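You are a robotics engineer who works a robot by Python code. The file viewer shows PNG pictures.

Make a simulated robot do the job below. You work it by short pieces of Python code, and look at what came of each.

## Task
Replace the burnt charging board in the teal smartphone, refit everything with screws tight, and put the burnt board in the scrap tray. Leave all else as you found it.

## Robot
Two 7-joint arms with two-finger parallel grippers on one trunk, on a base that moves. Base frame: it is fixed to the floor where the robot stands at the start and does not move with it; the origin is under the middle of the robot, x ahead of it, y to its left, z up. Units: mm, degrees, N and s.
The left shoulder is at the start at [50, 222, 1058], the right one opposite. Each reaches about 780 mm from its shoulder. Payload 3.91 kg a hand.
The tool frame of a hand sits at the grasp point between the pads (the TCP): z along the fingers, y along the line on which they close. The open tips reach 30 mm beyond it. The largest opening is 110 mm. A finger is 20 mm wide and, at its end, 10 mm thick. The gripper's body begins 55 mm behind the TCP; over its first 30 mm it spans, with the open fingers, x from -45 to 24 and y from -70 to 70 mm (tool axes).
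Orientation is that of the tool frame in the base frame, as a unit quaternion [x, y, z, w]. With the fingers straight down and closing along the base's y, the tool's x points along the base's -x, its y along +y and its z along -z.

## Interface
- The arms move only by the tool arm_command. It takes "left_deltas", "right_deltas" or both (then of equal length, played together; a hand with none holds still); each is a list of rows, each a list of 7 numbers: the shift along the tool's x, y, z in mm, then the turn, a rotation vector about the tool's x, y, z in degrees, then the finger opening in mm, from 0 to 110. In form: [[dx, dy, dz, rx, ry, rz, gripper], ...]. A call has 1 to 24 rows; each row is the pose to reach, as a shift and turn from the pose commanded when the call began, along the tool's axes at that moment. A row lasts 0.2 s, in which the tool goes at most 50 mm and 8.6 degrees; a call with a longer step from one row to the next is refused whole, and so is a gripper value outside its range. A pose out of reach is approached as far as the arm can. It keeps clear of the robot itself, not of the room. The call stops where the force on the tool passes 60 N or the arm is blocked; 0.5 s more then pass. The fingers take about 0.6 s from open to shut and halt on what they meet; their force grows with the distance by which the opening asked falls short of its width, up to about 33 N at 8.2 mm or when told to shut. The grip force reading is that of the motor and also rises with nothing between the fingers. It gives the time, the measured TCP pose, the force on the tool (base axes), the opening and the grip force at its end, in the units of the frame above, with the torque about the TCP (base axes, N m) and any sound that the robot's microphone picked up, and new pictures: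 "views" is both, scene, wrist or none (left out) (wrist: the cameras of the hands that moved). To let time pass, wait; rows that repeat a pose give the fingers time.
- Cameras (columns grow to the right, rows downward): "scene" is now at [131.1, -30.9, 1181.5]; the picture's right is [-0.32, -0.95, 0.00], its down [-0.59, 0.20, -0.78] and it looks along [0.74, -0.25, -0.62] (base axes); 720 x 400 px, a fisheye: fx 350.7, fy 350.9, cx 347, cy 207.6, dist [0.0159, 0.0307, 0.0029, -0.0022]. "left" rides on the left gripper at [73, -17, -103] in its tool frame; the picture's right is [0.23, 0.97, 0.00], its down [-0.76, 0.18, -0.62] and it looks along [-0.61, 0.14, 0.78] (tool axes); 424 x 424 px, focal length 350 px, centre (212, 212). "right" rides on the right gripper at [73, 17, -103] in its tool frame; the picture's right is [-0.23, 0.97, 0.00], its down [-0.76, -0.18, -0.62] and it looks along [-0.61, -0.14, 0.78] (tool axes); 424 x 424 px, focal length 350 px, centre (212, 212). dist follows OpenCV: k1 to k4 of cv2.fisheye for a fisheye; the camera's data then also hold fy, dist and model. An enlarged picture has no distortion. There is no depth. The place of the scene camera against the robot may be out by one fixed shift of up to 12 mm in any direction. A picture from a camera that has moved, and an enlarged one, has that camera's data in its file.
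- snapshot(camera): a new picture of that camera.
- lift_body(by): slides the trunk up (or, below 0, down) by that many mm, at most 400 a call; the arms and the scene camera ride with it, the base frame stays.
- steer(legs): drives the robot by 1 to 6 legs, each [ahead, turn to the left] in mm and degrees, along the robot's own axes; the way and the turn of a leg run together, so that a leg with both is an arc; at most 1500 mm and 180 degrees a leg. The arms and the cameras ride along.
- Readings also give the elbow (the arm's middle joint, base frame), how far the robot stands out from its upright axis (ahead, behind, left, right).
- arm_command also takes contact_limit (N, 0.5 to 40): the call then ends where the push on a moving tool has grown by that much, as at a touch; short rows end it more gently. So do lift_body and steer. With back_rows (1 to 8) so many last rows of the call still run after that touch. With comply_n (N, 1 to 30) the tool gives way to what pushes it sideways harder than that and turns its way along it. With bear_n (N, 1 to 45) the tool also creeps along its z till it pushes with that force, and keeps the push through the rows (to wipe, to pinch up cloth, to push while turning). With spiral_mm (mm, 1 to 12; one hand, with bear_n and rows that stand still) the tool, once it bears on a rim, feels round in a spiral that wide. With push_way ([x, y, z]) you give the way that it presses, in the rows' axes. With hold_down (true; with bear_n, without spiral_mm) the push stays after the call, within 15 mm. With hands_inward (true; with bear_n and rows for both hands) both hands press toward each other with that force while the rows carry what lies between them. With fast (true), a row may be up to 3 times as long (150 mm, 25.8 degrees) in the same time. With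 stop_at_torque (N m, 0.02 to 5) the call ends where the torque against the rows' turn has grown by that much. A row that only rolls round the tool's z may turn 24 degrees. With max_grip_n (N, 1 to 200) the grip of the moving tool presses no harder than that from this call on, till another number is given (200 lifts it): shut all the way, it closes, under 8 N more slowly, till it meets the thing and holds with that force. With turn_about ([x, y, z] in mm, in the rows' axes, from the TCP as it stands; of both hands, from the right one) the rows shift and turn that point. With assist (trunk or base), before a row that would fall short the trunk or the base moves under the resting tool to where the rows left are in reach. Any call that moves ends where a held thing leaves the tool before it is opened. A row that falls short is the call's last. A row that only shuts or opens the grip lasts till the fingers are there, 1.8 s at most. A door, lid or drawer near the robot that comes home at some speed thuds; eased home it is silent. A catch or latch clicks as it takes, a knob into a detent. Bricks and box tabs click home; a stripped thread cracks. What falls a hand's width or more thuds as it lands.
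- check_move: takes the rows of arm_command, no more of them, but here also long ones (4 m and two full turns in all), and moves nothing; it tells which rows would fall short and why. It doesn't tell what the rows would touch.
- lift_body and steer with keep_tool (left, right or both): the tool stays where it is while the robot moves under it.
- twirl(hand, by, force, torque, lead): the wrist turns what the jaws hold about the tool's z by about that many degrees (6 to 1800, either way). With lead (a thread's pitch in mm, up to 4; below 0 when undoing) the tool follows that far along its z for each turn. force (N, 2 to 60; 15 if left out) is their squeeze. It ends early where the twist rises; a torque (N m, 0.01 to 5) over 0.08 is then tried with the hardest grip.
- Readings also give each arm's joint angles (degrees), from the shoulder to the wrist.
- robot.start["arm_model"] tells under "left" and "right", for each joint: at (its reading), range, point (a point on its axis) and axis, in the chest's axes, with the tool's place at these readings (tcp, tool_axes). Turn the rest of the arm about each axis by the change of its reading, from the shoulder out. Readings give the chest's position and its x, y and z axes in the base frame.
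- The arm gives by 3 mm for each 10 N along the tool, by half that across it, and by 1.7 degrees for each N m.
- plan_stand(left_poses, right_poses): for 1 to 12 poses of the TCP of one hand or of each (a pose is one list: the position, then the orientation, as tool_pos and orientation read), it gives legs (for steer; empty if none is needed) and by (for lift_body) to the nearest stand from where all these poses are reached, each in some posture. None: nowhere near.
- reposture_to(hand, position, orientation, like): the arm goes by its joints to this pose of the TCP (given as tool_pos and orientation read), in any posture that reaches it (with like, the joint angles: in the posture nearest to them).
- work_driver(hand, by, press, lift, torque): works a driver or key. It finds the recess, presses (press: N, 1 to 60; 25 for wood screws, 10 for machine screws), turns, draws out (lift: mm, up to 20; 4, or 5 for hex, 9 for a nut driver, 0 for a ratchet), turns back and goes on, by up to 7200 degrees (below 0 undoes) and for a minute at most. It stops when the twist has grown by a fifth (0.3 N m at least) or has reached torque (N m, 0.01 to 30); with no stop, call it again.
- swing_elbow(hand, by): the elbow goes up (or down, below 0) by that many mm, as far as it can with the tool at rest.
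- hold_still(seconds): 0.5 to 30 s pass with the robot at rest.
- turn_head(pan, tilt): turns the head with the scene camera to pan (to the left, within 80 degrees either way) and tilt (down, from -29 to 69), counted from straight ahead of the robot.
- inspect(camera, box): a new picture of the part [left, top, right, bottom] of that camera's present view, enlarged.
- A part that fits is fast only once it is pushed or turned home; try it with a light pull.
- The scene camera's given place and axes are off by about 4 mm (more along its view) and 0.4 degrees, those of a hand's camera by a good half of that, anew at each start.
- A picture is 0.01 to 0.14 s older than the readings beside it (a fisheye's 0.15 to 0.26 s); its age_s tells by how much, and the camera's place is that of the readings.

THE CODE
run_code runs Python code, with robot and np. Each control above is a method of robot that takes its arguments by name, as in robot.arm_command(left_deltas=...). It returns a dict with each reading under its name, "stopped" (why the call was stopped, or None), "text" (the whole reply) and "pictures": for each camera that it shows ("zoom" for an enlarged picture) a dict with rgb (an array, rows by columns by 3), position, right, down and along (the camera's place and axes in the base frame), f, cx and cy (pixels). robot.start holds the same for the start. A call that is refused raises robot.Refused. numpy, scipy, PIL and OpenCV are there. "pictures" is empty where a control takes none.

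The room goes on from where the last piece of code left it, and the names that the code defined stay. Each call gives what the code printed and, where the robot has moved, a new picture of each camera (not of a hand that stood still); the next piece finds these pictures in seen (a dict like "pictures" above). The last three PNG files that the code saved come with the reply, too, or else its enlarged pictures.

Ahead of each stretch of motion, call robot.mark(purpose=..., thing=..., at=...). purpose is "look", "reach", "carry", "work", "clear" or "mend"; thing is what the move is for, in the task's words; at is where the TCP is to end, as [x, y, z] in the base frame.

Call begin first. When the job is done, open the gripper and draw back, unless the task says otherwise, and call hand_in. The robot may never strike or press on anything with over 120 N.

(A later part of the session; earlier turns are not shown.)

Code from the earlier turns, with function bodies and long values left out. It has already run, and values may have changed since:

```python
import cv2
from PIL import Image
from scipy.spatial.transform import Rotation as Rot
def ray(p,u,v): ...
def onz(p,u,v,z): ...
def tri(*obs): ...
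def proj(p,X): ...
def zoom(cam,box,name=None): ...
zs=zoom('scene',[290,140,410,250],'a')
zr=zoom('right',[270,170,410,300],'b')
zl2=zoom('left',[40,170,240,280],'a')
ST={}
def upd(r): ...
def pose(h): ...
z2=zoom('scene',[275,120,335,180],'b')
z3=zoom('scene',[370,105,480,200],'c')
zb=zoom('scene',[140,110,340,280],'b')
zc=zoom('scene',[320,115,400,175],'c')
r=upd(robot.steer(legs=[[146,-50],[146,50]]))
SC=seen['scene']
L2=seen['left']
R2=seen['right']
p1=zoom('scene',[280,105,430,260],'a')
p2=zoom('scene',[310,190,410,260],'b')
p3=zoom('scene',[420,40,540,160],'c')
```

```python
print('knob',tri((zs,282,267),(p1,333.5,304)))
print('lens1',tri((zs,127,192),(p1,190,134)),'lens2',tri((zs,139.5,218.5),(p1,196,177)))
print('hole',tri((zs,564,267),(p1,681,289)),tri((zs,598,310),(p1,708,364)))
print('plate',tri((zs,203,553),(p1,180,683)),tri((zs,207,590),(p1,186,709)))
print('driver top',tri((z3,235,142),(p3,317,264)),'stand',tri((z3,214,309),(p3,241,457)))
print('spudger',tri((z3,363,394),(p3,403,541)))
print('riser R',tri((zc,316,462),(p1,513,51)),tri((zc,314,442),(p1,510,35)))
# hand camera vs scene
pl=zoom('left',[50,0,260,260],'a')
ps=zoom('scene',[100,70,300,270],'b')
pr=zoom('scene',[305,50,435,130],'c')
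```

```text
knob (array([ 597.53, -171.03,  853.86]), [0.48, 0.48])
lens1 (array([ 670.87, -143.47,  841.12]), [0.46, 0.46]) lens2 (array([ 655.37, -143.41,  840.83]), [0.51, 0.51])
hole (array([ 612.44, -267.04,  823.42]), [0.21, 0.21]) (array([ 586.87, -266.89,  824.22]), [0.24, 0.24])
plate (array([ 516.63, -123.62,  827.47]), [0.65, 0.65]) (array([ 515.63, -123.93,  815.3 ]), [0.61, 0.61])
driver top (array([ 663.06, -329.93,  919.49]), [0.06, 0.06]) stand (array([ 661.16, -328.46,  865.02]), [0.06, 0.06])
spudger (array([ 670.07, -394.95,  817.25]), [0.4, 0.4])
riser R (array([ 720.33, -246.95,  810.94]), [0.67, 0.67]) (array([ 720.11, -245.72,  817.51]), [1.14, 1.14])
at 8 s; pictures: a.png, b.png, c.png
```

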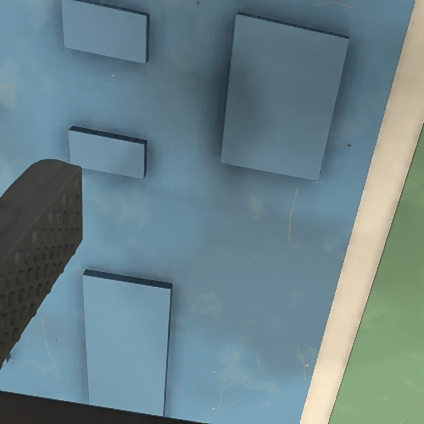

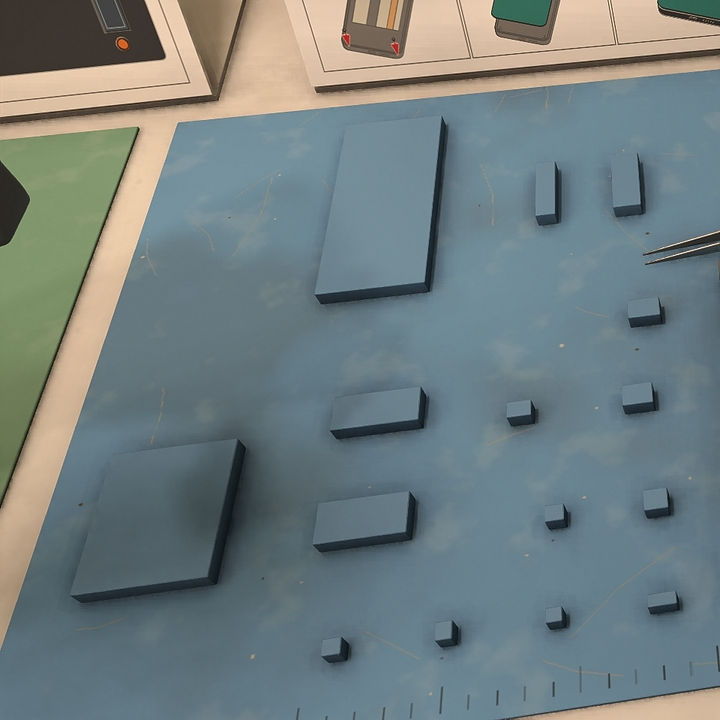

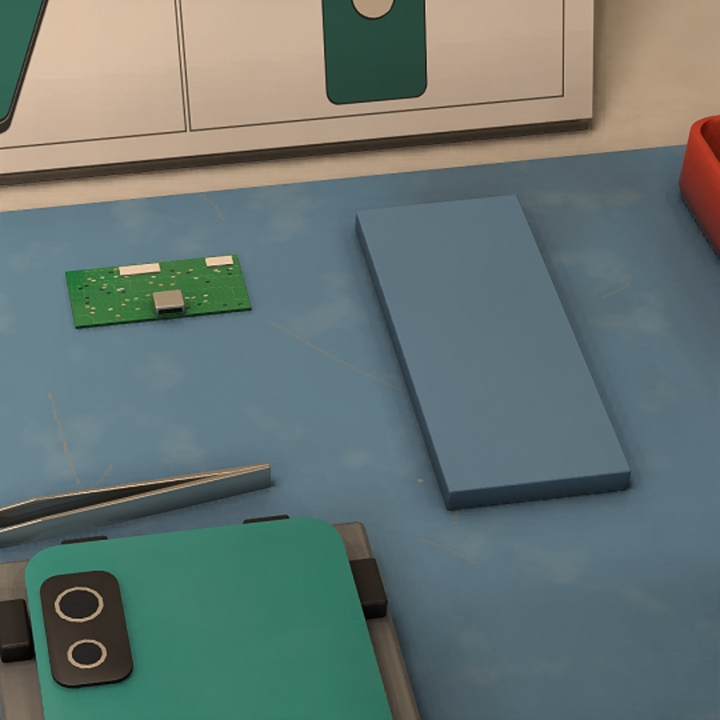

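```python
from scipy.spatial.transform import Slerp
from scipy.interpolate import PchipInterpolator
RD=Rot.from_quat([0,1,0,0])
def RY(yaw=0,tx=0,ty=0): return Rot.from_euler('y',ty,degrees=True)*Rot.from_euler('x',tx,degrees=True)*Rot.from_euler('z',yaw,degrees=True)*RD
GR={'left':110,'right':110}
def mkrows(h,pts,R=None,g=None,step=40,rstep=7,n=None,gspan=(0,1),rspan=(0,1),hold=0,rnd=25):
    p0,R0=pose(h)
    P=[p0]+[np.array(p,float) for p in pts]
    # round the corners
    D=[P[0]]
    for i in range(1,len(P)-1):
        a,b,c=P[i-1],P[i],P[i+1]
        la,lc=np.linalg.norm(a-b),np.linalg.norm(c-b)
        r=min(rnd,la*0.5,lc*0.5)
        s=b+(a-b)/la*r;e=b+(c-b)/lc*r
        for t in np.linspace(0,1,9): D.append((1-t)**2*s+2*t*(1-t)*b+t*t*e)
    D.append(P[-1]);D=np.array(D)
    L=np.r_[0,np.cumsum(np.linalg.norm(np.diff(D,axis=0),axis=1)+1e-9)]
    if R is None: R=R0
    rv=(R0.inv()*R).as_rotvec(degrees=True)
    g0=GR[h]; g=g0 if g is None else g
    def prof(t,a=0.25):
        v=1/(1-a)
        return np.where(t<a,v*t*t/(2*a),np.where(t>1-a,1-v*(1-t)**2/(2*a),v*(t-a/2)))
    if n is None: n=int(max(2,np.ceil(L[-1]*1.34/step),np.ceil(np.linalg.norm(rv)*1.34/rstep/(rspan[1]-rspan[0]))))
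    n=min(n,24-hold)
    rows=[]
    for s in prof(np.arange(1,n+1)/n):
        p=np.array([np.interp(s*L[-1],L,D[:,k]) for k in range(3)])
        sr=np.clip((s-rspan[0])/(rspan[1]-rspan[0]),0,1);sg=np.clip((s-gspan[0])/(gspan[1]-gspan[0]),0,1)
        rows.append([*map(float,R0.inv().apply(p-p0)),*map(float,rv*sr),float(g0+(g-g0)*sg)])
    return rows+[rows[-1]]*hold
def ang(h):
    p,R=pose(h); return (R*RD.inv()).as_euler('zxy',degrees=True)
def rep(h,r=None):
    print(h,'pos',np.array(ST[h+'_tool_pos']),'yaw,tx,ty',ang(h),'F',ST[h+'_ft_force'],'T',ST[h+'_torque'],'gap',ST[h+'_finger_gap'],'gf',ST[h+'_gripper_force'],'t',ST['clock'],'stopped:',ST['stopped'])
    if r is not None:
        for l in r['text'].split('\n'):
            if not l.startswith(('clock','left_','right_','trunk','robot x','stands','chest','head','left joints','right joints')): print('   >',l)
def cmd(h,rows,**kw):
    r=upd(robot.arm_command(**{h+'_deltas':rows},**kw)); GR[h]=rows[-1][6]; rep(h,r); return r
MK=('step','rstep','n','gspan','rspan','hold','rnd')
def go(h,pts,R=None,g=None,**kw):
    return cmd(h,mkrows(h,pts,R,g,**{k:v for k,v in kw.items() if k in MK}),**{k:v for k,v in kw.items() if k not in MK})
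def chk(h,pts,R=None,g=None,**kw):
    print(robot.check_move(**{h+'_deltas':mkrows(h,pts,R,g,**kw)})['text'])
VIEWS={}
def view(name,h):
    p=robot.snapshot(camera=h)['pictures'][h]
    if h!='scene': p['tcp'],p['R']=pose(h)
    p['h']=h;VIEWS[name]=p;return p
def zm(h,box,name=None):
    p=zoom(h,box,name);p['h']=h
    if h!='scene': p['tcp'],p['R']=pose(h)
    return p
for p,h in((pl,'left'),(L2,'left'),(R2,'right')):
    p['h']=h;p['tcp'],p['R']=pose(h)
chk('left',[[598,-171,930]],RY(0),50)
robot.mark(purpose='reach',thing='back cover of the teal smartphone',at=[598,-171,930])
r=go('left',[[598,-171,930]],RY(0),50)
print(r['text'])
```

```text
every row is in reach
left pos [ 597.8 -170.2  928.8] yaw,tx,ty [ 0.11 -0.    0.11] F [0.4, 0.3, -0.5] T [0.04, 0.0, -0.03] gap 50.3 gf 0.2 t 11.1 stopped: None
clock: 11.1
left_tool_pos: [597.8, -170.2, 928.8]
left_orientation: [-0.001, 1.0, 0.0, -0.001]
left_ft_force: [0.4, 0.3, -0.5]
left_torque: [0.04, 0.0, -0.03]
left_finger_gap: 50.3
left_gripper_force: 0.2
left_joint angles: [99.0, 7.7, -86.7, 100.2, -80.3, 92.8, -86.1]
left_elbow: [597.7, 119.2, 1096.2]
right_tool_pos: [579.0, -449.1, 998.6]
right_orientation: [0.007, 1.0, 0.001, 0.0]
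right_ft_force: [-0.1, -0.3, -0.5]
right_torque: [-0.04, 0.0, 0.0]
right_finger_gap: 110.3
right_gripper_force: 0.0
right_joint angles: [-9.7, 116.7, 24.2, 119.4, -60.7, 87.9, -143.1]
right_elbow: [337.9, -603.7, 1192.0]
left joints allow a turn about the tool's z of: [80.0, -300.0]
trunk travel left (down, up): [-298.0, 184.0]
robot x, y, heading: [250.7, -122.7, -0.5]
stands out: [406.0, 293.0, 293.0, 558.0]
chest position: [251.5, -120.3, 1053.4]
chest axes: [[0.9999, -0.0134, 0.0], [0.0134, 0.9999, 0.0], [0.0, 0.0, 1.0]]
head pan, tilt: [-8.0, 58.0]
at 11 s; pictures: scene, left
```

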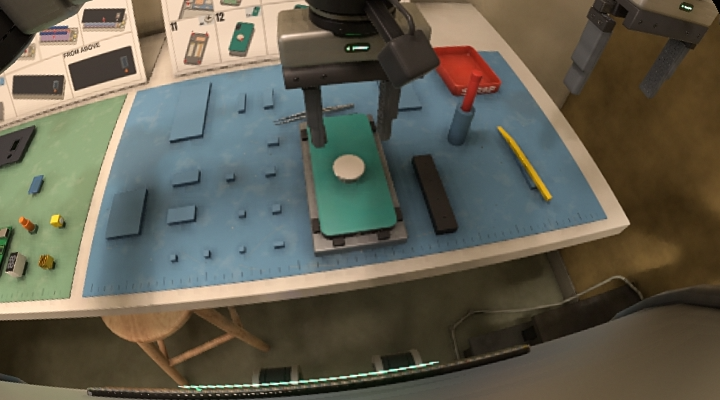

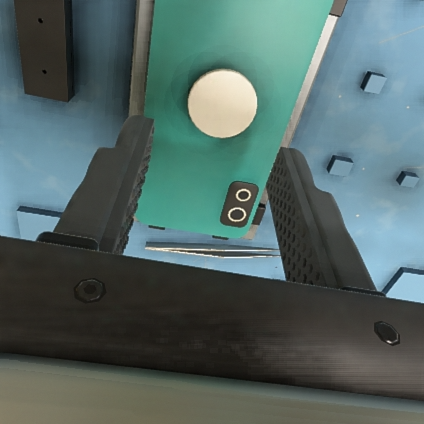

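```python
h1=zm('left',[110,50,320,260],'a')
s1=zm('scene',[290,85,410,205],'b')
h1f=view('h1f','left')
h1b=zm('left',[0,0,110,110],'c')
print(h1['position'],h1['tcp'],h1['R'].inv().apply(h1['position']-h1['tcp']),h1['R'].inv().apply(np.array([h1['right'],h1['down'],h1['along']])))
```

```text
[ 524.8 -187.3 1032.3] [ 597.8 -170.2  928.8] [  73.24  -16.95 -103.35] [[ 0.23  0.97  0.  ]
 [-0.76  0.18 -0.62]
 [-0.61  0.14  0.78]]
at 11 s; pictures: a.png, b.png, c.png
```

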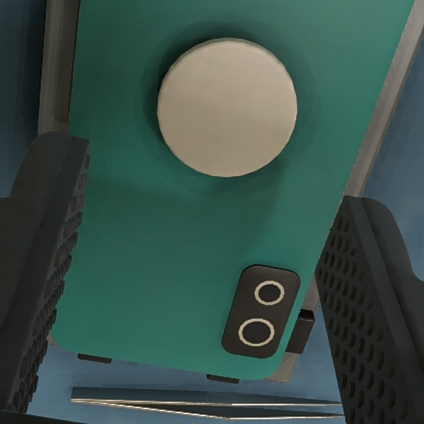

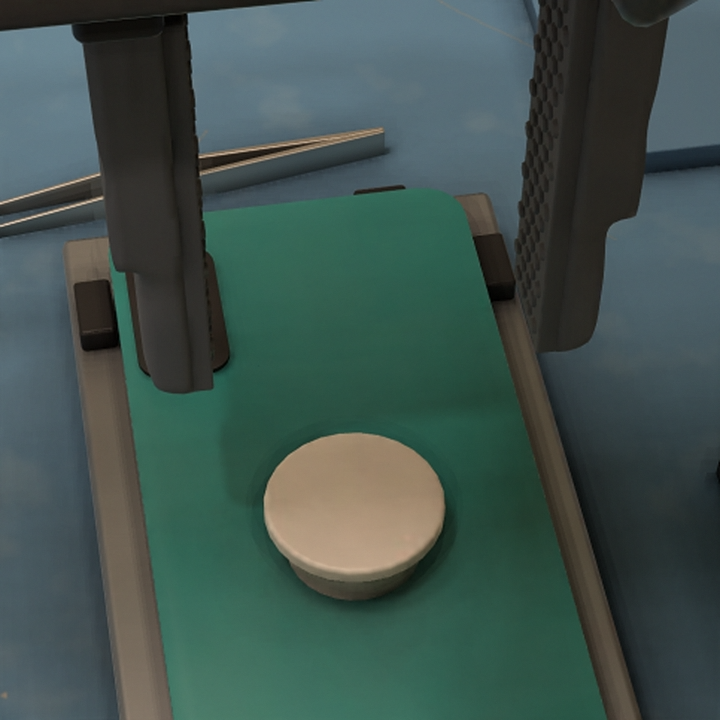

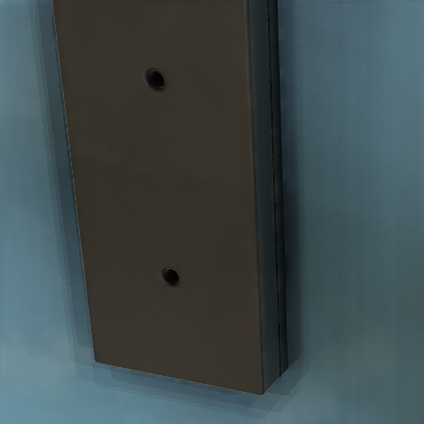

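```python
from scipy.optimize import least_squares
CAL={'scene':np.zeros(9),'left':np.zeros(9),'right':np.zeros(9)}
def hname(p):
    if 'h' in p: return p['h']
    return 'scene' if p['rgb'].shape[1]==720 else None
def cc(p,c=None,dv=None):
    if c is None: c=CAL[hname(p)]
    A=np.array([p['right'],p['down'],p['along']]).T
    q=dict(p);pos=p['position']+A@c[:3]+c[6:9]
    A2=A@Rot.from_rotvec(c[3:6],degrees=True).as_matrix()
    q['position']=pos;q['right'],q['down'],q['along']=A2.T
    return q
def ONZ(p,u,v,z): return onz(cc(p),u,v,z)
def TRI(*obs): return tri(*[(cc(p),u,v) for p,u,v in obs])
def PROJ(p,X): return proj(cc(p),X)
def grid(ps,name,cols=None):
    ims=[p['rgb'] if isinstance(p,dict) else p for p in ps]
    Image.fromarray(np.hstack(ims)).save(name+'.png')
def up(p,name,k=2,gam=1.0):
    im=(255*(p['rgb']/255.)**gam).astype(np.uint8)
    Image.fromarray(cv2.resize(im,None,fx=k,fy=k,interpolation=cv2.INTER_CUBIC)).save(name+'.png')
fa=zm('left',[110,95,180,165]);fb=zm('left',[255,125,325,195])
up(fa,'a',1,0.6);up(fb,'b',1,0.6)
for X in ([10,-25.15,30],[10,25.15,30],[-10,-25.15,30],[-10,25.15,30]):
    W=fa['tcp']+fa['R'].apply(X);print(X,proj(fa,W),proj(fb,W),proj(s1,W))
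print(tri((h1,227.5,108),(s1,354,504)),tri((h1,256,332),(p1,190,134)),tri((h1b,170,276),(p1,681,289)))
```

```text
[10, -25.15, 30] [286.21 164.52] [-592.09  -17.18] [517.49 362.32]
[10, 25.15, 30] [999.68 317.96] [121.38 136.26] [216.77 397.66]
[-10, -25.15, 30] [249.92 417.3 ] [-628.38  235.6 ] [494.13 276.12]
[-10, 25.15, 30] [911.09 548.04] [ 32.79 366.34] [202.45 309.32]
(array([ 585.12, -167.83,  869.76]), [0.26, 0.26]) (array([ 653.83, -141.67,  860.78]), [1.62, 1.62]) (array([ 601.71, -261.58,  837.88]), [0.64, 0.64])
at 11 s; pictures: a.png, b.png
```

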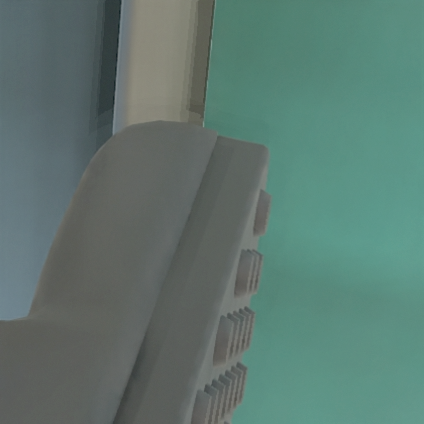

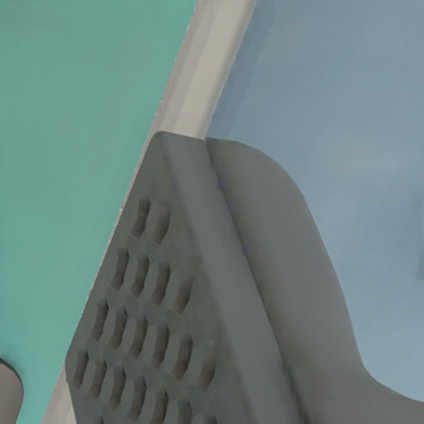

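```python
for p in (zs,z2,z3,zc,zb,p1,p2,p3,ps,pr): p['h']='scene'
zr['h']='right';zl2['h']='left'
for p,h in((zr,'right'),(zl2,'left')):
    p['tcp']=np.array(robot.start[h+'_tool_pos']);p['R']=Rot.from_quat(robot.start[h+'_orientation'])
OBS=[]  # name, picture,u,v,sigma px
def ob(name,*l,s=1.5):
    for p,u,v in l: OBS.append((name,p,u,v,s))
ob('knob',(zs,282,267),(p1,333.5,304),(s1,354,504),(h1,227.5,108),s=2.5)
ob('lens1',(zs,127,192),(p1,190,134),(h1,256,332),(z2,411,487),(pr,79,604))
ob('lens2',(zs,139.5,218.5),(p1,196,177),(h1,269.5,292.5),(z2,428,521),(pr,87,654))
ob('hole4',(zs,564,267),(p1,681,289),(h1b,170,276),(z3,89,535),(zc,547,622))
ob('hole3',(zs,598,310),(p1,708,364),(h1b,155,79),(z3,124,579),(zc,593,678))
ob('hole1',(zs,673,405),(zr,123,235),(z3,200,676))
ob('batA',(pl,348,38),(ps,71,596),(zb,106,521))
ob('batB',(pl,221,162),(ps,238,439),(zb,222,416))
ob('rlA',(pl,83,275),(ps,426,282),(zb,352,311))
ob('rlB',(pl,172,289),(ps,315,295),(zb,263,327))
ob('drv',(z3,235,142),(p3,317,264))
ob('spud',(z3,363,394),(p3,403,541),(R2,303,148))
ob('rrA',(zc,314,442),(pr,448,493))
TOBS=[] # hand, side, gap, tcp,R, picture,u,v
def tob(h,side,p,u,v,s=3,ref=None):
    tcp,R=pose(h);TOBS.append((h,side,ST[h+'_finger_gap'],tcp,R,p,u,v,s))
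tob('left',-1,fa,268,147);tob('left',1,fb,157,131);tob('left',-1,s1,539,352);tob('left',1,s1,213,388)
PTS={};FIX={};FING=np.array([10,1,30.])
def BA(verbose=True):
    global FING
    names=sorted({o[0] for o in OBS})
    for n in names:
        if n not in PTS: PTS[n]=TRI(*[(o[1],o[2],o[3]) for o in OBS if o[0]==n])[0]
    keys=sorted({(o[1]['h'],)+tuple(np.round(o[1]['position'],0)) for o in OBS}|{(o[5]['h'],)+tuple(np.round(o[5]['position'],0)) for o in TOBS})
    ki={k:i for i,k in enumerate(keys)}
    def unp(x):
        c={'scene':x[:9],'left':np.r_[x[9:15],0,0,0],'right':np.r_[x[15:21],0,0,0]}
        return c,x[21:24],x[24:24+3*len(names)].reshape(-1,3),x[24+3*len(names):].reshape(-1,6)
    def res(x,det=False):
        c,fg,P,V=unp(x);r=[];cache={}
        def cam(p):
            if id(p) not in cache:
                v=V[ki[(p['h'],)+tuple(np.round(p['position'],0))]]
                cache[id(p)]=cc(p,c[p['h']]+np.r_[v,0,0,0])
            return cache[id(p)]
        for n,p,u,v,s in OBS: r+=list((proj(cam(p),P[names.index(n)])-[u,v])/s)
        for h,side,gap,tcp,R,p,u,v,s in TOBS: r+=list((proj(cam(p),tcp+R.apply([fg[0],side*(gap/2+fg[1]),fg[2]]))-[u,v])/s)
        if det: return np.array(r).reshape(-1,2)
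        r+=list(x[:3]/3)+list(x[3:6]/.35)+list(x[6:9]/6)+list(x[9:12]/1.7)+list(x[12:15]/.2)+list(x[15:18]/1.7)+list(x[18:21]/.2)
        r+=list((fg-[10,1,30])/[1,1,.7])+list((V/[.15,.15,.15,.05,.05,.05]).ravel())
        for n,(X,S) in FIX.items(): r+=list((P[names.index(n)]-X)/S)
        return np.array(r)
    x0=np.r_[CAL['scene'],CAL['left'][:6],CAL['right'][:6],FING,np.ravel([PTS[n] for n in names]),np.zeros(6*len(keys))]
    s=least_squares(res,x0,loss='soft_l1',f_scale=2,x_scale='jac')
    c,fg,P,V=unp(s.x);CAL.update(c);FING=fg
    cov=np.linalg.inv(s.jac.T@s.jac);sd=np.sqrt(np.diag(cov))
    for i,n in enumerate(names):
        PTS[n]=P[i]
        if verbose: print(n,P[i],'+-',sd[24+3*i:27+3*i])
    print(CAL,'fing',fg,'cost',s.cost)
    d=res(s.x,True)
    for o,e in zip([o[0]+' '+o[1]['h']+str(o[2:4]) for o in OBS]+['tip%d '%o[1]+o[5]['h'] for o in TOBS],d):
        if np.linalg.norm(e)>2: print('  big',o,e)
BA()
```

```text
batA [560.18 137.5  829.1 ] +- [1.37 0.83 1.87]
batB [627.38  89.41 828.82] +- [1.54 0.79 1.85]
drv [ 648.91 -322.55  934.17] +- [2.99 1.86 2.41]
hole1 [ 529.89 -264.94  833.55] +- [2.82 1.52 2.7 ]
hole3 [ 578.34 -263.24  835.18] +- [1.15 0.55 1.51]
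hole4 [ 603.62 -262.95  834.99] +- [1.22 0.59 1.61]
knob [ 588.35 -167.25  863.89] +- [1.36 0.46 1.61]
lens1 [ 662.93 -139.37  851.42] +- [1.4  0.43 1.54]
lens2 [ 646.9  -139.48  851.29] +- [1.33 0.41 1.49]
rlA [709.83  19.82 828.54] +- [1.92 0.77 1.94]
rlB [708.77  70.24 828.52] +- [1.97 0.86 2.03]
rrA [ 710.21 -241.11  830.54] +- [2.54 0.99 2.37]
spud [ 662.14 -390.29  829.67] +- [2.05 1.49 2.31]
{'scene': array([  1.94,  -1.37,  -6.31,   0.7 ,  -0.28,  -0.24, -10.27,   3.13,   0.27]), 'left': array([-0.55,  0.61,  2.35,  0.14, -0.08,  0.13,  0.  ,  0.  ,  0.  ]), 'right': array([ 0.07, -1.05, -0.67,  0.05,  0.03, -0.02,  0.  ,  0.  ,  0.  ])} fing [ 9.98  1.58 29.79] cost 23.523015916539343
  big tip-1 scene [-3.61  0.99]
  big tip1 scene [2.4  0.54]
at 11 s; pictures: none, as the robot has not moved
```

```python
robot.mark(purpose='reach',thing='back cover of the teal smartphone',at=[588.5,-167.3,883])
r=go('left',[[588.5,-167.3,912],[588.5,-167.3,894]],RY(0),44,step=15)
h2=zm('left',[110,90,320,300],'a')
s2=zm('scene',[290,105,410,225],'b')
h2b=zm('left',[160,230,270,340],'c')
```

```text
left pos [ 589.1 -168.3  895.3] yaw,tx,ty [-0.   -0.11  0.11] F [0.3, 0.0, 0.1] T [0.03, -0.05, 0.01] gap 44.1 gf 0.0 t 12.5 stopped: None
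at 13 s; pictures: scene, left, a.png, b.png, c.png
```

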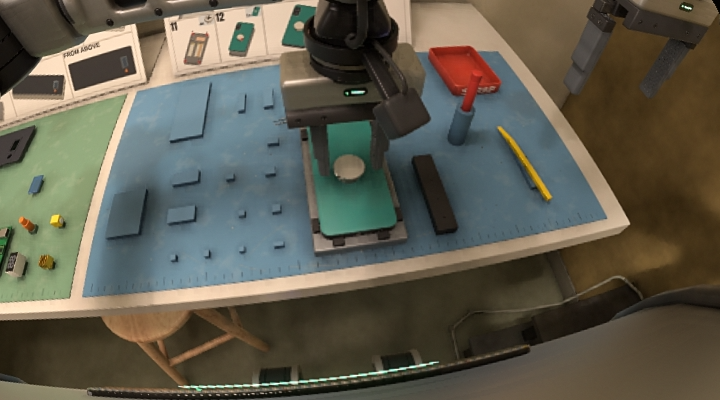

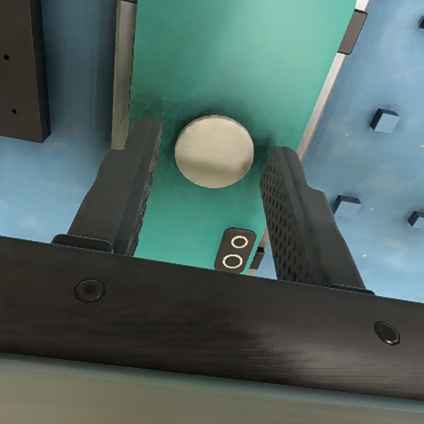

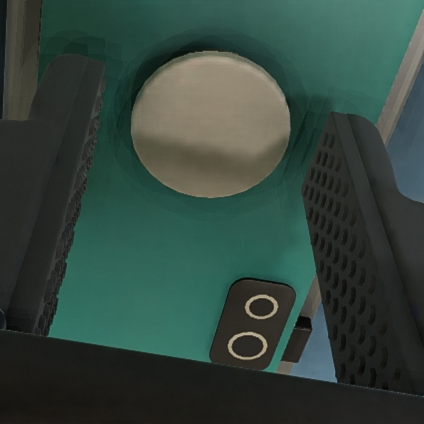

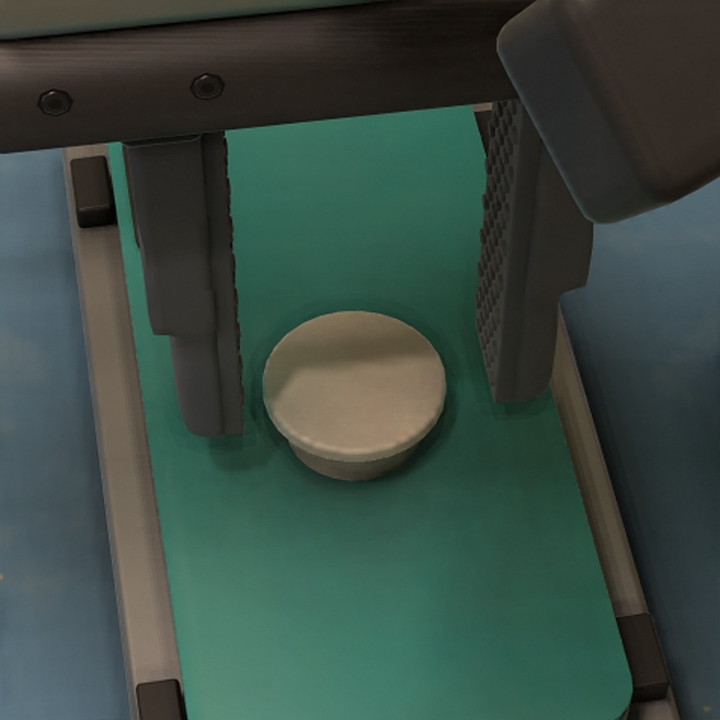

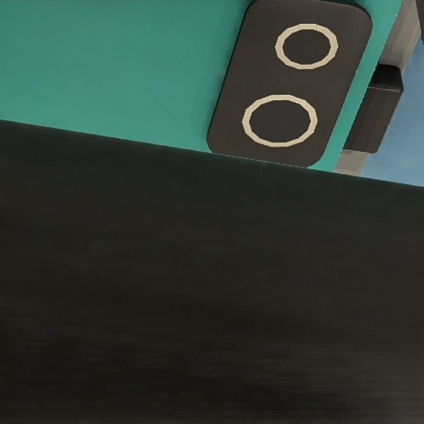

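```python
h2c=zm('left',[0,40,100,140],'a')
ob('lens1',(h2b,280,120.5));ob('lens2',(h2b,306.5,46.5));ob('knob',(h2,211,126),(s2,354,383),s=2.5)
print(PROJ(h2c,PTS['hole4']),PROJ(h2c,PTS['hole3']),PROJ(h2b,PTS['lens1']),PROJ(h2,PTS['knob']))
fa2=zm('left',[120,95,190,165]);fb2=zm('left',[245,125,315,195])
s2b=zm('scene',[305,140,400,200],'c')
grid([fa2,fb2],'b')
```

```text
[ 46.98 284.79] [13.91 52.54] [267.19 107.84] [206.59 119.19]
at 13 s; pictures: a.png, c.png, b.png
```

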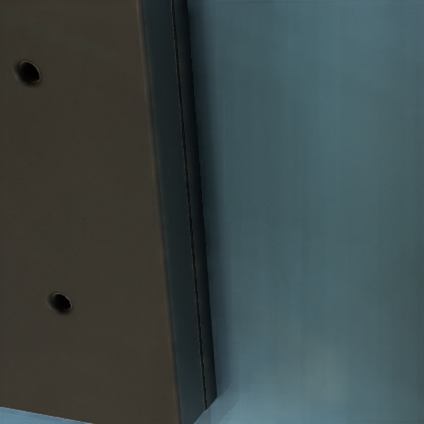

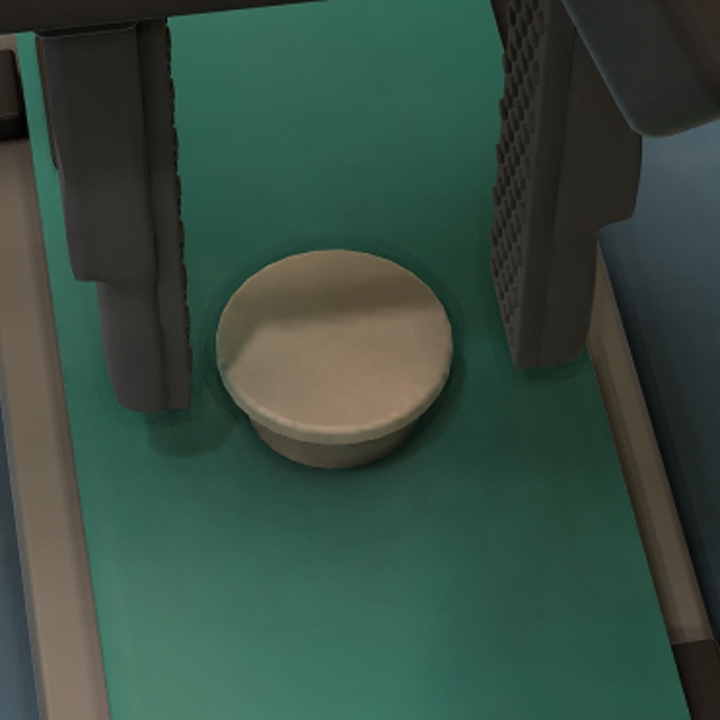

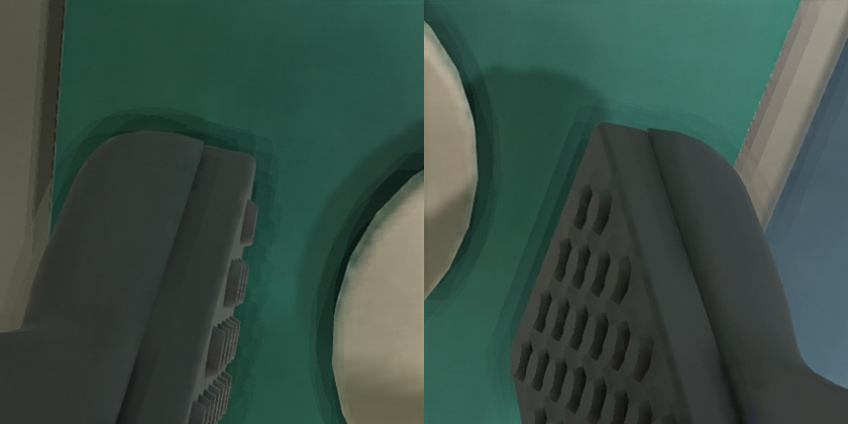

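```python
ob('hole4',(h2c,60,302));ob('hole3',(h2c,28,72))
tob('left',-1,fa2,254,155);tob('left',1,fb2,176,124);tob('left',-1,s2b,514,367);tob('left',1,s2b,190,407)
VV={}
def vkey(p): return (p['h'],)+tuple(np.round(p['position'] if p['h']=='scene' else p['tcp'],1))
def cv_(p,c,v):
    q=cc(p,c)
    o=p['position'] if p['h']=='scene' else p['tcp']
    dR=Rot.from_rotvec(v[3:],degrees=True).as_matrix()
    q['position']=o+dR@(q['position']-o)+v[:3]
    for k in('right','down','along'): q[k]=dR@q[k]
    return q
def C(p): return cv_(p,CAL[p['h']],VV.get(vkey(p),np.zeros(6)))
def ONZ(p,u,v,z): return onz(C(p),u,v,z)
def TRI(*obs): return tri(*[(C(p),u,v) for p,u,v in obs])
def PROJ(p,X): return proj(C(p),X)
from scipy.sparse import lil_matrix
def BA(verbose=True):
    global FING
    names=sorted({o[0] for o in OBS});ni={n:i for i,n in enumerate(names)}
    for n in names:
        if n not in PTS: PTS[n]=TRI(*[(o[1],o[2],o[3]) for o in OBS if o[0]==n])[0]
    keys=sorted({vkey(o[1]) for o in OBS}|{vkey(o[5]) for o in TOBS}|{(o[0],)+tuple(np.round(o[3],1)) for o in TOBS})
    ki={k:i for i,k in enumerate(keys)}
    ok=[ki[vkey(o[1])] for o in OBS]
    def unp(x):
        c={'scene':x[:9],'left':np.r_[x[9:15],0,0,0],'right':np.r_[x[15:21],0,0,0]}
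        return c,x[21:24],x[24:24+3*len(names)].reshape(-1,3),x[24+3*len(names):].reshape(-1,6)
    def res(x,det=False):
        c,fg,P,V=unp(x);r=[];cache={}
        def cam(p,k):
            if id(p) not in cache: cache[id(p)]=cv_(p,c[p['h']],V[k])
            return cache[id(p)]
        for (n,p,u,v,s),k in zip(OBS,ok): r+=list((proj(cam(p,k),P[ni[n]])-[u,v])/s)
        for h,side,gap,tcp,R,p,u,v,s in TOBS:
            w=V[ki[(h,)+tuple(np.round(tcp,1))]]
            r+=list((proj(cam(p,ki[vkey(p)]),tcp+w[:3]+(Rot.from_rotvec(w[3:],degrees=True)*R).apply([fg[0],side*(gap/2+fg[1]),fg[2]]))-[u,v])/s)
        if det: return np.array(r).reshape(-1,2)
        r+=list(x[:3]/3)+list(x[3:6]/.35)+list(x[6:9]/6)+list(x[9:12]/1.7)+list(x[12:15]/.2)+list(x[15:18]/1.7)+list(x[18:21]/.2)
        r+=list((fg-[10,1,30])/[1,1,.7])+list((V/[.6,.6,.6,.08,.08,.08]).ravel())
        for n,(X,S) in FIX.items(): r+=list((P[ni[n]]-X)/S)
        return np.array(r)
    x0=np.r_[CAL['scene'],CAL['left'][:6],CAL['right'][:6],FING,np.ravel([PTS[n] for n in names]),np.ravel([VV.get(k,np.zeros(6)) for k in keys])]
    s=least_squares(res,x0,loss='soft_l1',f_scale=2,x_scale='jac',max_nfev=12)
    c,fg,P,V=unp(s.x);CAL.update(c);FING=fg
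    for k,v in zip(keys,V): VV[k]=v
    cov=np.linalg.inv(s.jac.T@s.jac);sd=np.sqrt(np.diag(cov))
    for i,n in enumerate(names):
        PTS[n]=P[i]
        if verbose is True or (verbose and any(n.startswith(a) for a in verbose)): print(n,P[i],'+-',sd[24+3*i:27+3*i])
    print(CAL,'fing',fg,'cost',s.cost)
    d=res(s.x,True)
    for o,e in zip([o[0]+' '+o[1]['h']+str(o[2:4]) for o in OBS]+['tip%d '%o[1]+o[5]['h'] for o in TOBS],d):
        if np.linalg.norm(e)>2: print('  big',o,e)
import time;t=time.time();BA();print(time.time()-t)
for k,v in VV.items(): print(k[0],np.array(k[1:]),v)
```

```text
batA [559.64 136.78 830.12] +- [1.46 0.97 1.99]
batB [626.47  88.85 829.94] +- [1.62 0.9  1.96]
drv [ 649.53 -322.17  934.45] +- [3.07 2.   2.41]
hole1 [ 530.36 -264.67  834.12] +- [3.01 1.66 2.84]
hole3 [ 578.69 -262.85  835.74] +- [1.23 0.82 1.53]
hole4 [ 603.77 -262.5   835.65] +- [1.3  0.84 1.61]
knob [ 588.73 -167.47  863.78] +- [1.32 0.62 1.5 ]
lens1 [ 662.88 -139.11  851.98] +- [1.39 0.64 1.51]
lens2 [ 647.16 -139.28  851.68] +- [1.32 0.63 1.46]
rlA [708.46  19.58 829.72] +- [1.99 0.88 2.02]
rlB [707.37  69.75 829.71] +- [2.05 0.96 2.12]
rrA [ 710.34 -240.71  830.98] +- [2.6  1.16 2.35]
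spud [ 662.7  -389.92  830.02] +- [2.12 1.6  2.34]
{'scene': array([ 1.33, -0.54, -4.77,  0.65, -0.27, -0.31, -9.81,  2.5 ,  2.31]), 'left': array([-1.36, -0.3 ,  2.73,  0.1 , -0.07,  0.16,  0.  ,  0.  ,  0.  ]), 'right': array([ 0.31, -0.71, -0.65,  0.03,  0.04, -0.01,  0.  ,  0.  ,  0.  ])} fing [10.06  1.45 29.76] cost 67.28752874934135
  big tip-1 left [3.75 4.12]
  big tip1 left [4.48 3.36]
  big tip-1 scene [-6.43  0.46]
  big tip-1 left [-5.46 -1.93]
  big tip1 left [-4.42 -2.95]
  big tip-1 scene [2.43 0.67]
2.085564136505127
left [ 584.9  123.  1007.3] [-0.18 -0.08  0.05 -0.01  0.01 -0.01]
left [ 589.1 -168.3  895.3] [-0.32 -0.76 -0.38 -0.03  0.03 -0.05]
left [ 597.8 -170.2  928.8] [ 0.79  0.74  0.25  0.04 -0.02  0.03]
right [ 333.9 -325.1  999.5] [ 0.14  0.03  0.14  0.   -0.02 -0.  ]
right [ 578.5 -449.4  998.4] [-0.25  0.04 -0.14 -0.    0.02  0.01]
scene [ 131.1  -30.9 1181.5] [-0.02  0.1  -0.06  0.02 -0.    0.01]
scene [ 131.2  -31.  1179.6] [-0.13  0.18  0.12  0.02 -0.    0.02]
scene [ 365.6 -132.  1150.4] [ 0.23  0.12  0.1  -0.   -0.05  0.03]
scene [ 366.  -131.7 1147.9] [-0.15 -0.4  -0.11 -0.04  0.02 -0.03]
at 13 s; pictures: none, as the robot has not moved
```

```python
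for p in (pl,L2,h1,fa,h2,fa2,h2c,R2,zr,zl2):
    print(p['h'],p['tcp'],p['R'].inv().apply(p['position']-p['tcp']),np.round(p['R'].inv().apply(p['along']),4).tolist(),np.round(p['R'].inv().apply(p['right']),4).tolist())
r=robot.snapshot(camera='left');print(r.keys(),r['text'])
print(seen['left']['position'])
```

```text
left [ 584.9  123.  1007.3] [  71.19  -15.5  -104.1 ] [-0.6077, 0.1415, 0.7815] [0.2266, 0.974, -0.0003]
left [ 584.9  123.  1007.3] [  71.19  -15.5  -104.1 ] [-0.6077, 0.1415, 0.7815] [0.2266, 0.974, -0.0003]
left [ 597.8 -170.2  928.8] [  73.24  -16.95 -103.35] [-0.607, 0.1404, 0.7822] [0.2269, 0.9739, 0.0012]
left [ 597.8 -170.2  928.8] [  73.24  -16.95 -103.35] [-0.607, 0.1404, 0.7822] [0.2269, 0.9739, 0.0012]
left [ 589.1 -168.3  895.3] [  72.51  -15.31 -103.72] [-0.6067, 0.1435, 0.7819] [0.2304, 0.9731, 0.0002]
left [ 589.1 -168.3  895.3] [  72.51  -15.31 -103.72] [-0.6067, 0.1435, 0.7819] [0.2304, 0.9731, 0.0002]
left [ 589.1 -168.3  895.3] [  72.51  -15.31 -103.72] [-0.6067, 0.1435, 0.7819] [0.2304, 0.9731, 0.0002]
right [ 578.5 -449.4  998.4] [  72.84   16.49 -103.17] [-0.6064, -0.1438, 0.7821] [-0.2271, 0.9739, 0.003]
right [ 333.9 -325.1  999.5] [  73.93   15.95 -102.45] [-0.605, -0.1401, 0.7838] [-0.2251, 0.9744, 0.0005]
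left [ 340.7    3.6 1008.2] [  71.6   -16.5  -101.74] [-0.6042, 0.1406, 0.7843] [0.2261, 0.9741, -0.0005]
dict_keys(['stopped', 'text', 'taken', 'pictures']) taken
[ 516.8 -183.4  999.2]
at 13 s; pictures: none, as the robot has not moved
```

```python
def mount(h):
    s=-1 if h=='left' else 1
    al=np.array([-0.6065,-s*0.1413,0.7825]);al/=np.linalg.norm(al)
    ri=np.array([-s*0.2269,0.9739,0]);ri-=al*(ri@al);ri/=np.linalg.norm(ri)
    return np.array([73,s*17,-103.]),np.array([ri,np.cross(al,ri),al]).T
def raw(h): return np.array(ST[h+'_tool_pos'],float),Rot.from_quat(ST[h+'_orientation'])
def campose(p,h):
    t,M=mount(h);R=Rot.from_matrix(np.array([p['right'],p['down'],p['along']]).T@M.T)
    return p['position']-R.apply(t),R
def fuse(a,b,w=0.5,wr=None):
    wr=w if wr is None else wr
    return a[0]+(b[0]-a[0])*w, a[1]*Rot.from_rotvec((a[1].inv()*b[1]).as_rotvec()*wr)
def attach(p,h,T):
    t,M=mount(h);p['h']=h;p['tcp'],p['R']=T[0].copy(),T[1]
    p['position']=T[0]+T[1].apply(t);p['right'],p['down'],p['along']=(T[1].as_matrix()@M).T
    return p
def meas(h):
    p=robot.snapshot(camera=h)['pictures'][h]
    return fuse(raw(h),campose(p,h))
done=set()
for p,h in [(x,'left') for x in (pl,L2,h1,h1b,h1f,fa,fb,h2,h2b,h2c,fa2,fb2,zl2)]+[(R2,'right'),(zr,'right')]:
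    T=fuse((p['tcp'],p['R']),campose(p,h));old=p['tcp']
    print(h,old,campose(p,h)[0],(campose(p,h)[1]*RD.inv()).as_euler('zxy',degrees=True))
    for i,o in enumerate(TOBS):
        if np.allclose(o[3],old): TOBS[i]=o[:3]+T+o[5:]
    attach(p,h,T)
VV.clear();BA()
for k,v in VV.items(): print(k[0],np.array(k[1:]),v)
```

```text
left [ 584.9  123.  1007.3] [ 586.89  124.51 1008.52] [-0.83  0.04 -0.09]
left [ 584.9  123.  1007.3] [ 586.89  124.51 1008.52] [-0.83  0.04 -0.09]
left [ 597.8 -170.2  928.8] [ 597.64 -170.27  929.19] [ 0.11 -0.06  0.07]
left [ 597.8 -170.2  928.8] [ 597.64 -170.27  929.19] [ 0.11 -0.06  0.07]
left [ 597.8 -170.2  928.8] [ 597.64 -170.27  929.19] [ 0.11 -0.06  0.07]
left [ 597.8 -170.2  928.8] [ 597.64 -170.27  929.19] [ 0.11 -0.06  0.07]
left [ 597.8 -170.2  928.8] [ 597.64 -170.27  929.19] [ 0.11 -0.06  0.07]
left [ 589.1 -168.3  895.3] [ 589.63 -166.34  896.09] [ 0.21 -0.11  0.06]
left [ 589.1 -168.3  895.3] [ 589.63 -166.34  896.09] [ 0.21 -0.11  0.06]
left [ 589.1 -168.3  895.3] [ 589.63 -166.34  896.09] [ 0.21 -0.11  0.06]
left [ 589.1 -168.3  895.3] [ 589.63 -166.34  896.09] [ 0.21 -0.11  0.06]
left [ 589.1 -168.3  895.3] [ 589.63 -166.34  896.09] [ 0.21 -0.11  0.06]
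left [ 340.7    3.6 1008.2] [ 341.81    4.02 1006.72] [-0.05 -0.01  0.06]
right [ 578.5 -449.4  998.4] [ 578.64 -450.24  998.61] [-0.81 -0.06  0.01]
right [ 333.9 -325.1  999.5] [ 332.77 -326.    998.78] [-0.    0.    0.01]
batA [559.37 136.45 830.16] +- [1.43 0.93 1.97]
batB [626.21  88.8  829.76] +- [1.6  0.87 1.93]
drv [ 650.28 -321.4   933.85] +- [3.04 1.95 2.37]
hole1 [ 531.29 -264.24  833.71] +- [3.01 1.65 2.84]
hole3 [ 579.28 -262.26  835.43] +- [1.19 0.72 1.49]
hole4 [ 604.38 -261.93  835.25] +- [1.25 0.75 1.57]
knob [ 589.18 -166.87  863.5 ] +- [1.29 0.53 1.46]
lens1 [ 663.18 -138.61  851.5 ] +- [1.34 0.54 1.46]
lens2 [ 647.48 -138.8   851.22] +- [1.27 0.53 1.42]
rlA [708.34  19.83 829.29] +- [1.97 0.84 1.98]
rlB [707.13  69.91 829.28] +- [2.03 0.93 2.09]
rrA [ 710.61 -239.98  830.5 ] +- [2.58 1.09 2.32]
spud [ 663.12 -388.92  829.72] +- [2.07 1.57 2.3 ]
{'scene': array([ 0.77, -0.27, -3.36,  0.56, -0.3 , -0.37, -9.09,  2.15,  3.18]), 'left': array([-0.48,  0.26,  3.54,  0.1 , -0.06, -0.  ,  0.  ,  0.  ,  0.  ]), 'right': array([ 0.4 , -0.93, -0.49,  0.06,  0.04, -0.01,  0.  ,  0.  ,  0.  ])} fing [10.11  1.22 29.71] cost 23.53568099052568
  big tip-1 scene [-4.2   0.86]
  big tip1 scene [2.61 0.13]
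left [ 585.9  123.8 1007.9] [-0.05 -0.16  0.07 -0.01  0.   -0.01]
left [ 589.4 -167.3  895.7] [-0.19 -0.35 -0.44 -0.01  0.02 -0.01]
left [ 597.7 -170.2  929. ] [ 0.45  0.42  0.34  0.01  0.   -0.  ]
right [ 333.3 -325.6  999.1] [ 0.07  0.01  0.07  0.   -0.01 -0.  ]
right [ 578.6 -449.8  998.5] [-0.18  0.07 -0.09  0.    0.01  0.01]
scene [ 131.1  -30.9 1181.5] [-0.03  0.06 -0.04  0.01  0.    0.01]
scene [ 131.2  -31.  1179.6] [-0.16  0.14  0.15  0.01 -0.    0.01]
scene [ 365.6 -132.  1150.4] [ 0.17  0.11  0.13 -0.01 -0.04  0.03]
scene [ 366.  -131.7 1147.9] [-0.05 -0.3  -0.2  -0.02  0.01 -0.03]
at 13 s; pictures: none, as the robot has not moved
```

```python
TOBS[:]=[o for o in TOBS if o[5] is not s1]
EST={};VAR={}
EST['left']=(h2['tcp']+VV[vkey(h2)][:3],h2['R']);VAR['left']=0.15
EST['right']=fuse((R2['tcp'],R2['R']),meas('right'));VAR['right']=0.15
def pose(h): return EST[h][0].copy(),EST[h][1]
ACT={h:EST[h] for h in EST}
def after(h,T=None,dist=0):
    m=meas(h);F=np.linalg.norm(ST[h+'_ft_force'])
    if T is None: EST[h]=m;VAR[h]=0.3;ACT[h]=m;return
    VAR[h]+=0.01+(0.0012*dist)**2
    e=m[0]-T[0]
    if F<2 and np.linalg.norm(e)>3:
        print('  !! off by',e);EST[h]=m;VAR[h]=0.3;ACT[h]=m
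    elif F<2:
        k=VAR[h]/(VAR[h]+0.3);EST[h]=fuse(T,m,k,max(k,0.3));VAR[h]*=1-k;ACT[h]=EST[h]
    else: EST[h]=T;ACT[h]=m
    print('   meas-cmd',e,'est',EST[h][0],(EST[h][1]*RD.inv()).as_euler('zxy',degrees=True))
def rep(h,r=None):
    p,R=raw(h)
    print(h,'read',p,(R*RD.inv()).as_euler('zxy',degrees=True),'F',ST[h+'_ft_force'],'T',ST[h+'_torque'],'gap',ST[h+'_finger_gap'],'gf',ST[h+'_gripper_force'],'t',ST['clock'],'stopped:',ST['stopped'])
    if r is not None:
        for l in r['text'].split('\n'):
            if not l.startswith(('clock','left_tool','left_ori','left_ft_force:','left_torque:','left_finger','left_gripper','left_joint','left_elbow','right_tool','right_ori','right_ft_force:','right_torque:','right_finger','right_gripper','right_joint','right_elbow','trunk','robot x','stands','chest','head','left joints','right joints')): print('   >',l)
def cmd(h,rows,**kw):
    p0,R0=pose(h)
    r=upd(robot.arm_command(**{h+'_deltas':rows},**kw)); GR[h]=rows[-1][6]; rep(h,r)
    l=np.array(rows[-1])
    if r['stopped'] or any(k in kw for k in('bear_n','comply_n')): after(h);print('   est',EST[h][0])
    else: after(h,(p0+R0.apply(l[:3]),R0*Rot.from_rotvec(l[3:6],degrees=True)),np.linalg.norm(l[:3]))
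    return r
def rel(h,ds,g=None):
    # rows from base-frame shifts
    R0=pose(h)[1]
    gs=g if isinstance(g,(list,tuple)) else [GR[h] if g is None else g]*len(ds)
    return [[*map(float,R0.inv().apply(np.array(d,float))),0,0,0,float(gg)] for d,gg in zip(ds,gs)]
def zm(h,box,name=None):
    p=zoom(h,box,name);p['h']=h
    return p if h=='scene' else attach(p,h,ACT[h])
def view(h):
    p=robot.snapshot(camera=h)['pictures'][h];p['h']=h
    return p if h=='scene' else attach(p,h,ACT[h])
print(EST['left'][0])
r=cmd('left',rel('left',[[0,0.6*min(1,d/6),-d] for d in (3,6,9,11,12,13,14,15,16,17,18,19,20)]),contact_limit=2)
```

```text
[ 589.18 -167.68  895.25]
left read [ 590.9 -166.8  878. ] [ 0.11 -0.    0.11] F [0.4, -0.4, -0.3] T [0.0, 0.0, -0.01] gap 44.1 gf 0.2 t 15.6 stopped: stopped in row 13 (left hand): the force on the tool changed by as much as was asked; the commanded pose now lies on the row's line, as far along as the tool got
   > stopped in row 13 (left hand): the force on the tool changed by as much as was asked; the commanded pose now lies on the row's line, as far along as the tool got
   est [ 590.47 -166.86  877.95]
at 16 s; pictures: scene, left
```

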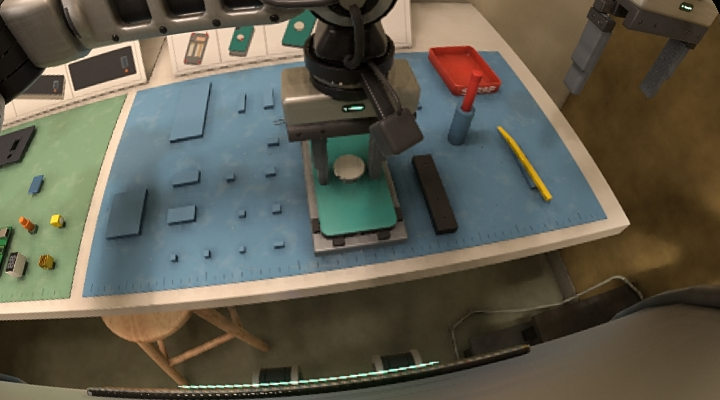

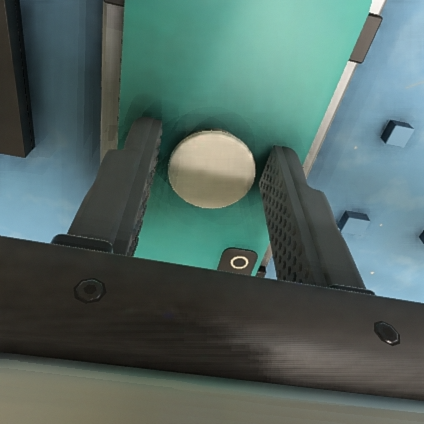

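```python
h3=zm('left',[110,90,320,300]);h3b=zm('left',[200,230,280,310]);grid([h3,h3b],'a')
EST['left']=(np.array([589.8,-166.95,877.95]),EST['left'][1]);VAR['left']=0.15
r=cmd('left',rel('left',[[-0.4,0,1.5],[-0.4,0,1.5],[-0.4,0,1.5],[-0.4,0,1.5]],[34,20,20,20]))
COVER_GRASP=pose('left')
s3=zm('scene',[290,105,410,255])
robot.mark(purpose='work',thing='back cover of the teal smartphone',at=[589.4,-167,890])
r=cmd('left',rel('left',[[0,0,d] for d in (1,2,3,4,5,6,8,10)]),contact_limit=30)
s4=zm('scene',[290,105,410,255]);grid([s3,s4],'b')
```

```text
left read [ 588.2 -167.5  879.8] [ 0.11 -0.11  0.11] F [-0.2, 0.3, -0.6] T [0.0, 0.02, 0.0] gap 32.1 gf 32.8 t 16.6 stopped: None
   > left_mean force: [-0.09, -0.41, -0.05]
   > right_mean force: [-0.17, -0.06, -0.52]
   meas-cmd [-0.5   0.44 -0.03] est [ 589.22 -166.8   879.44] [ 0.13 -0.04  0.11]
left read [ 588.7 -165.2  889. ] [-0.   -0.11  0.11] F [-0.1, -0.2, -1.8] T [0.02, 0.04, 0.03] gap 32.1 gf 33.0 t 18.7 stopped: None
   meas-cmd [-0.16  1.67 -0.03] est [ 589.18 -166.34  889.43] [ 0.12 -0.04  0.11]
at 19 s; pictures: scene, left, a.png, b.png
```

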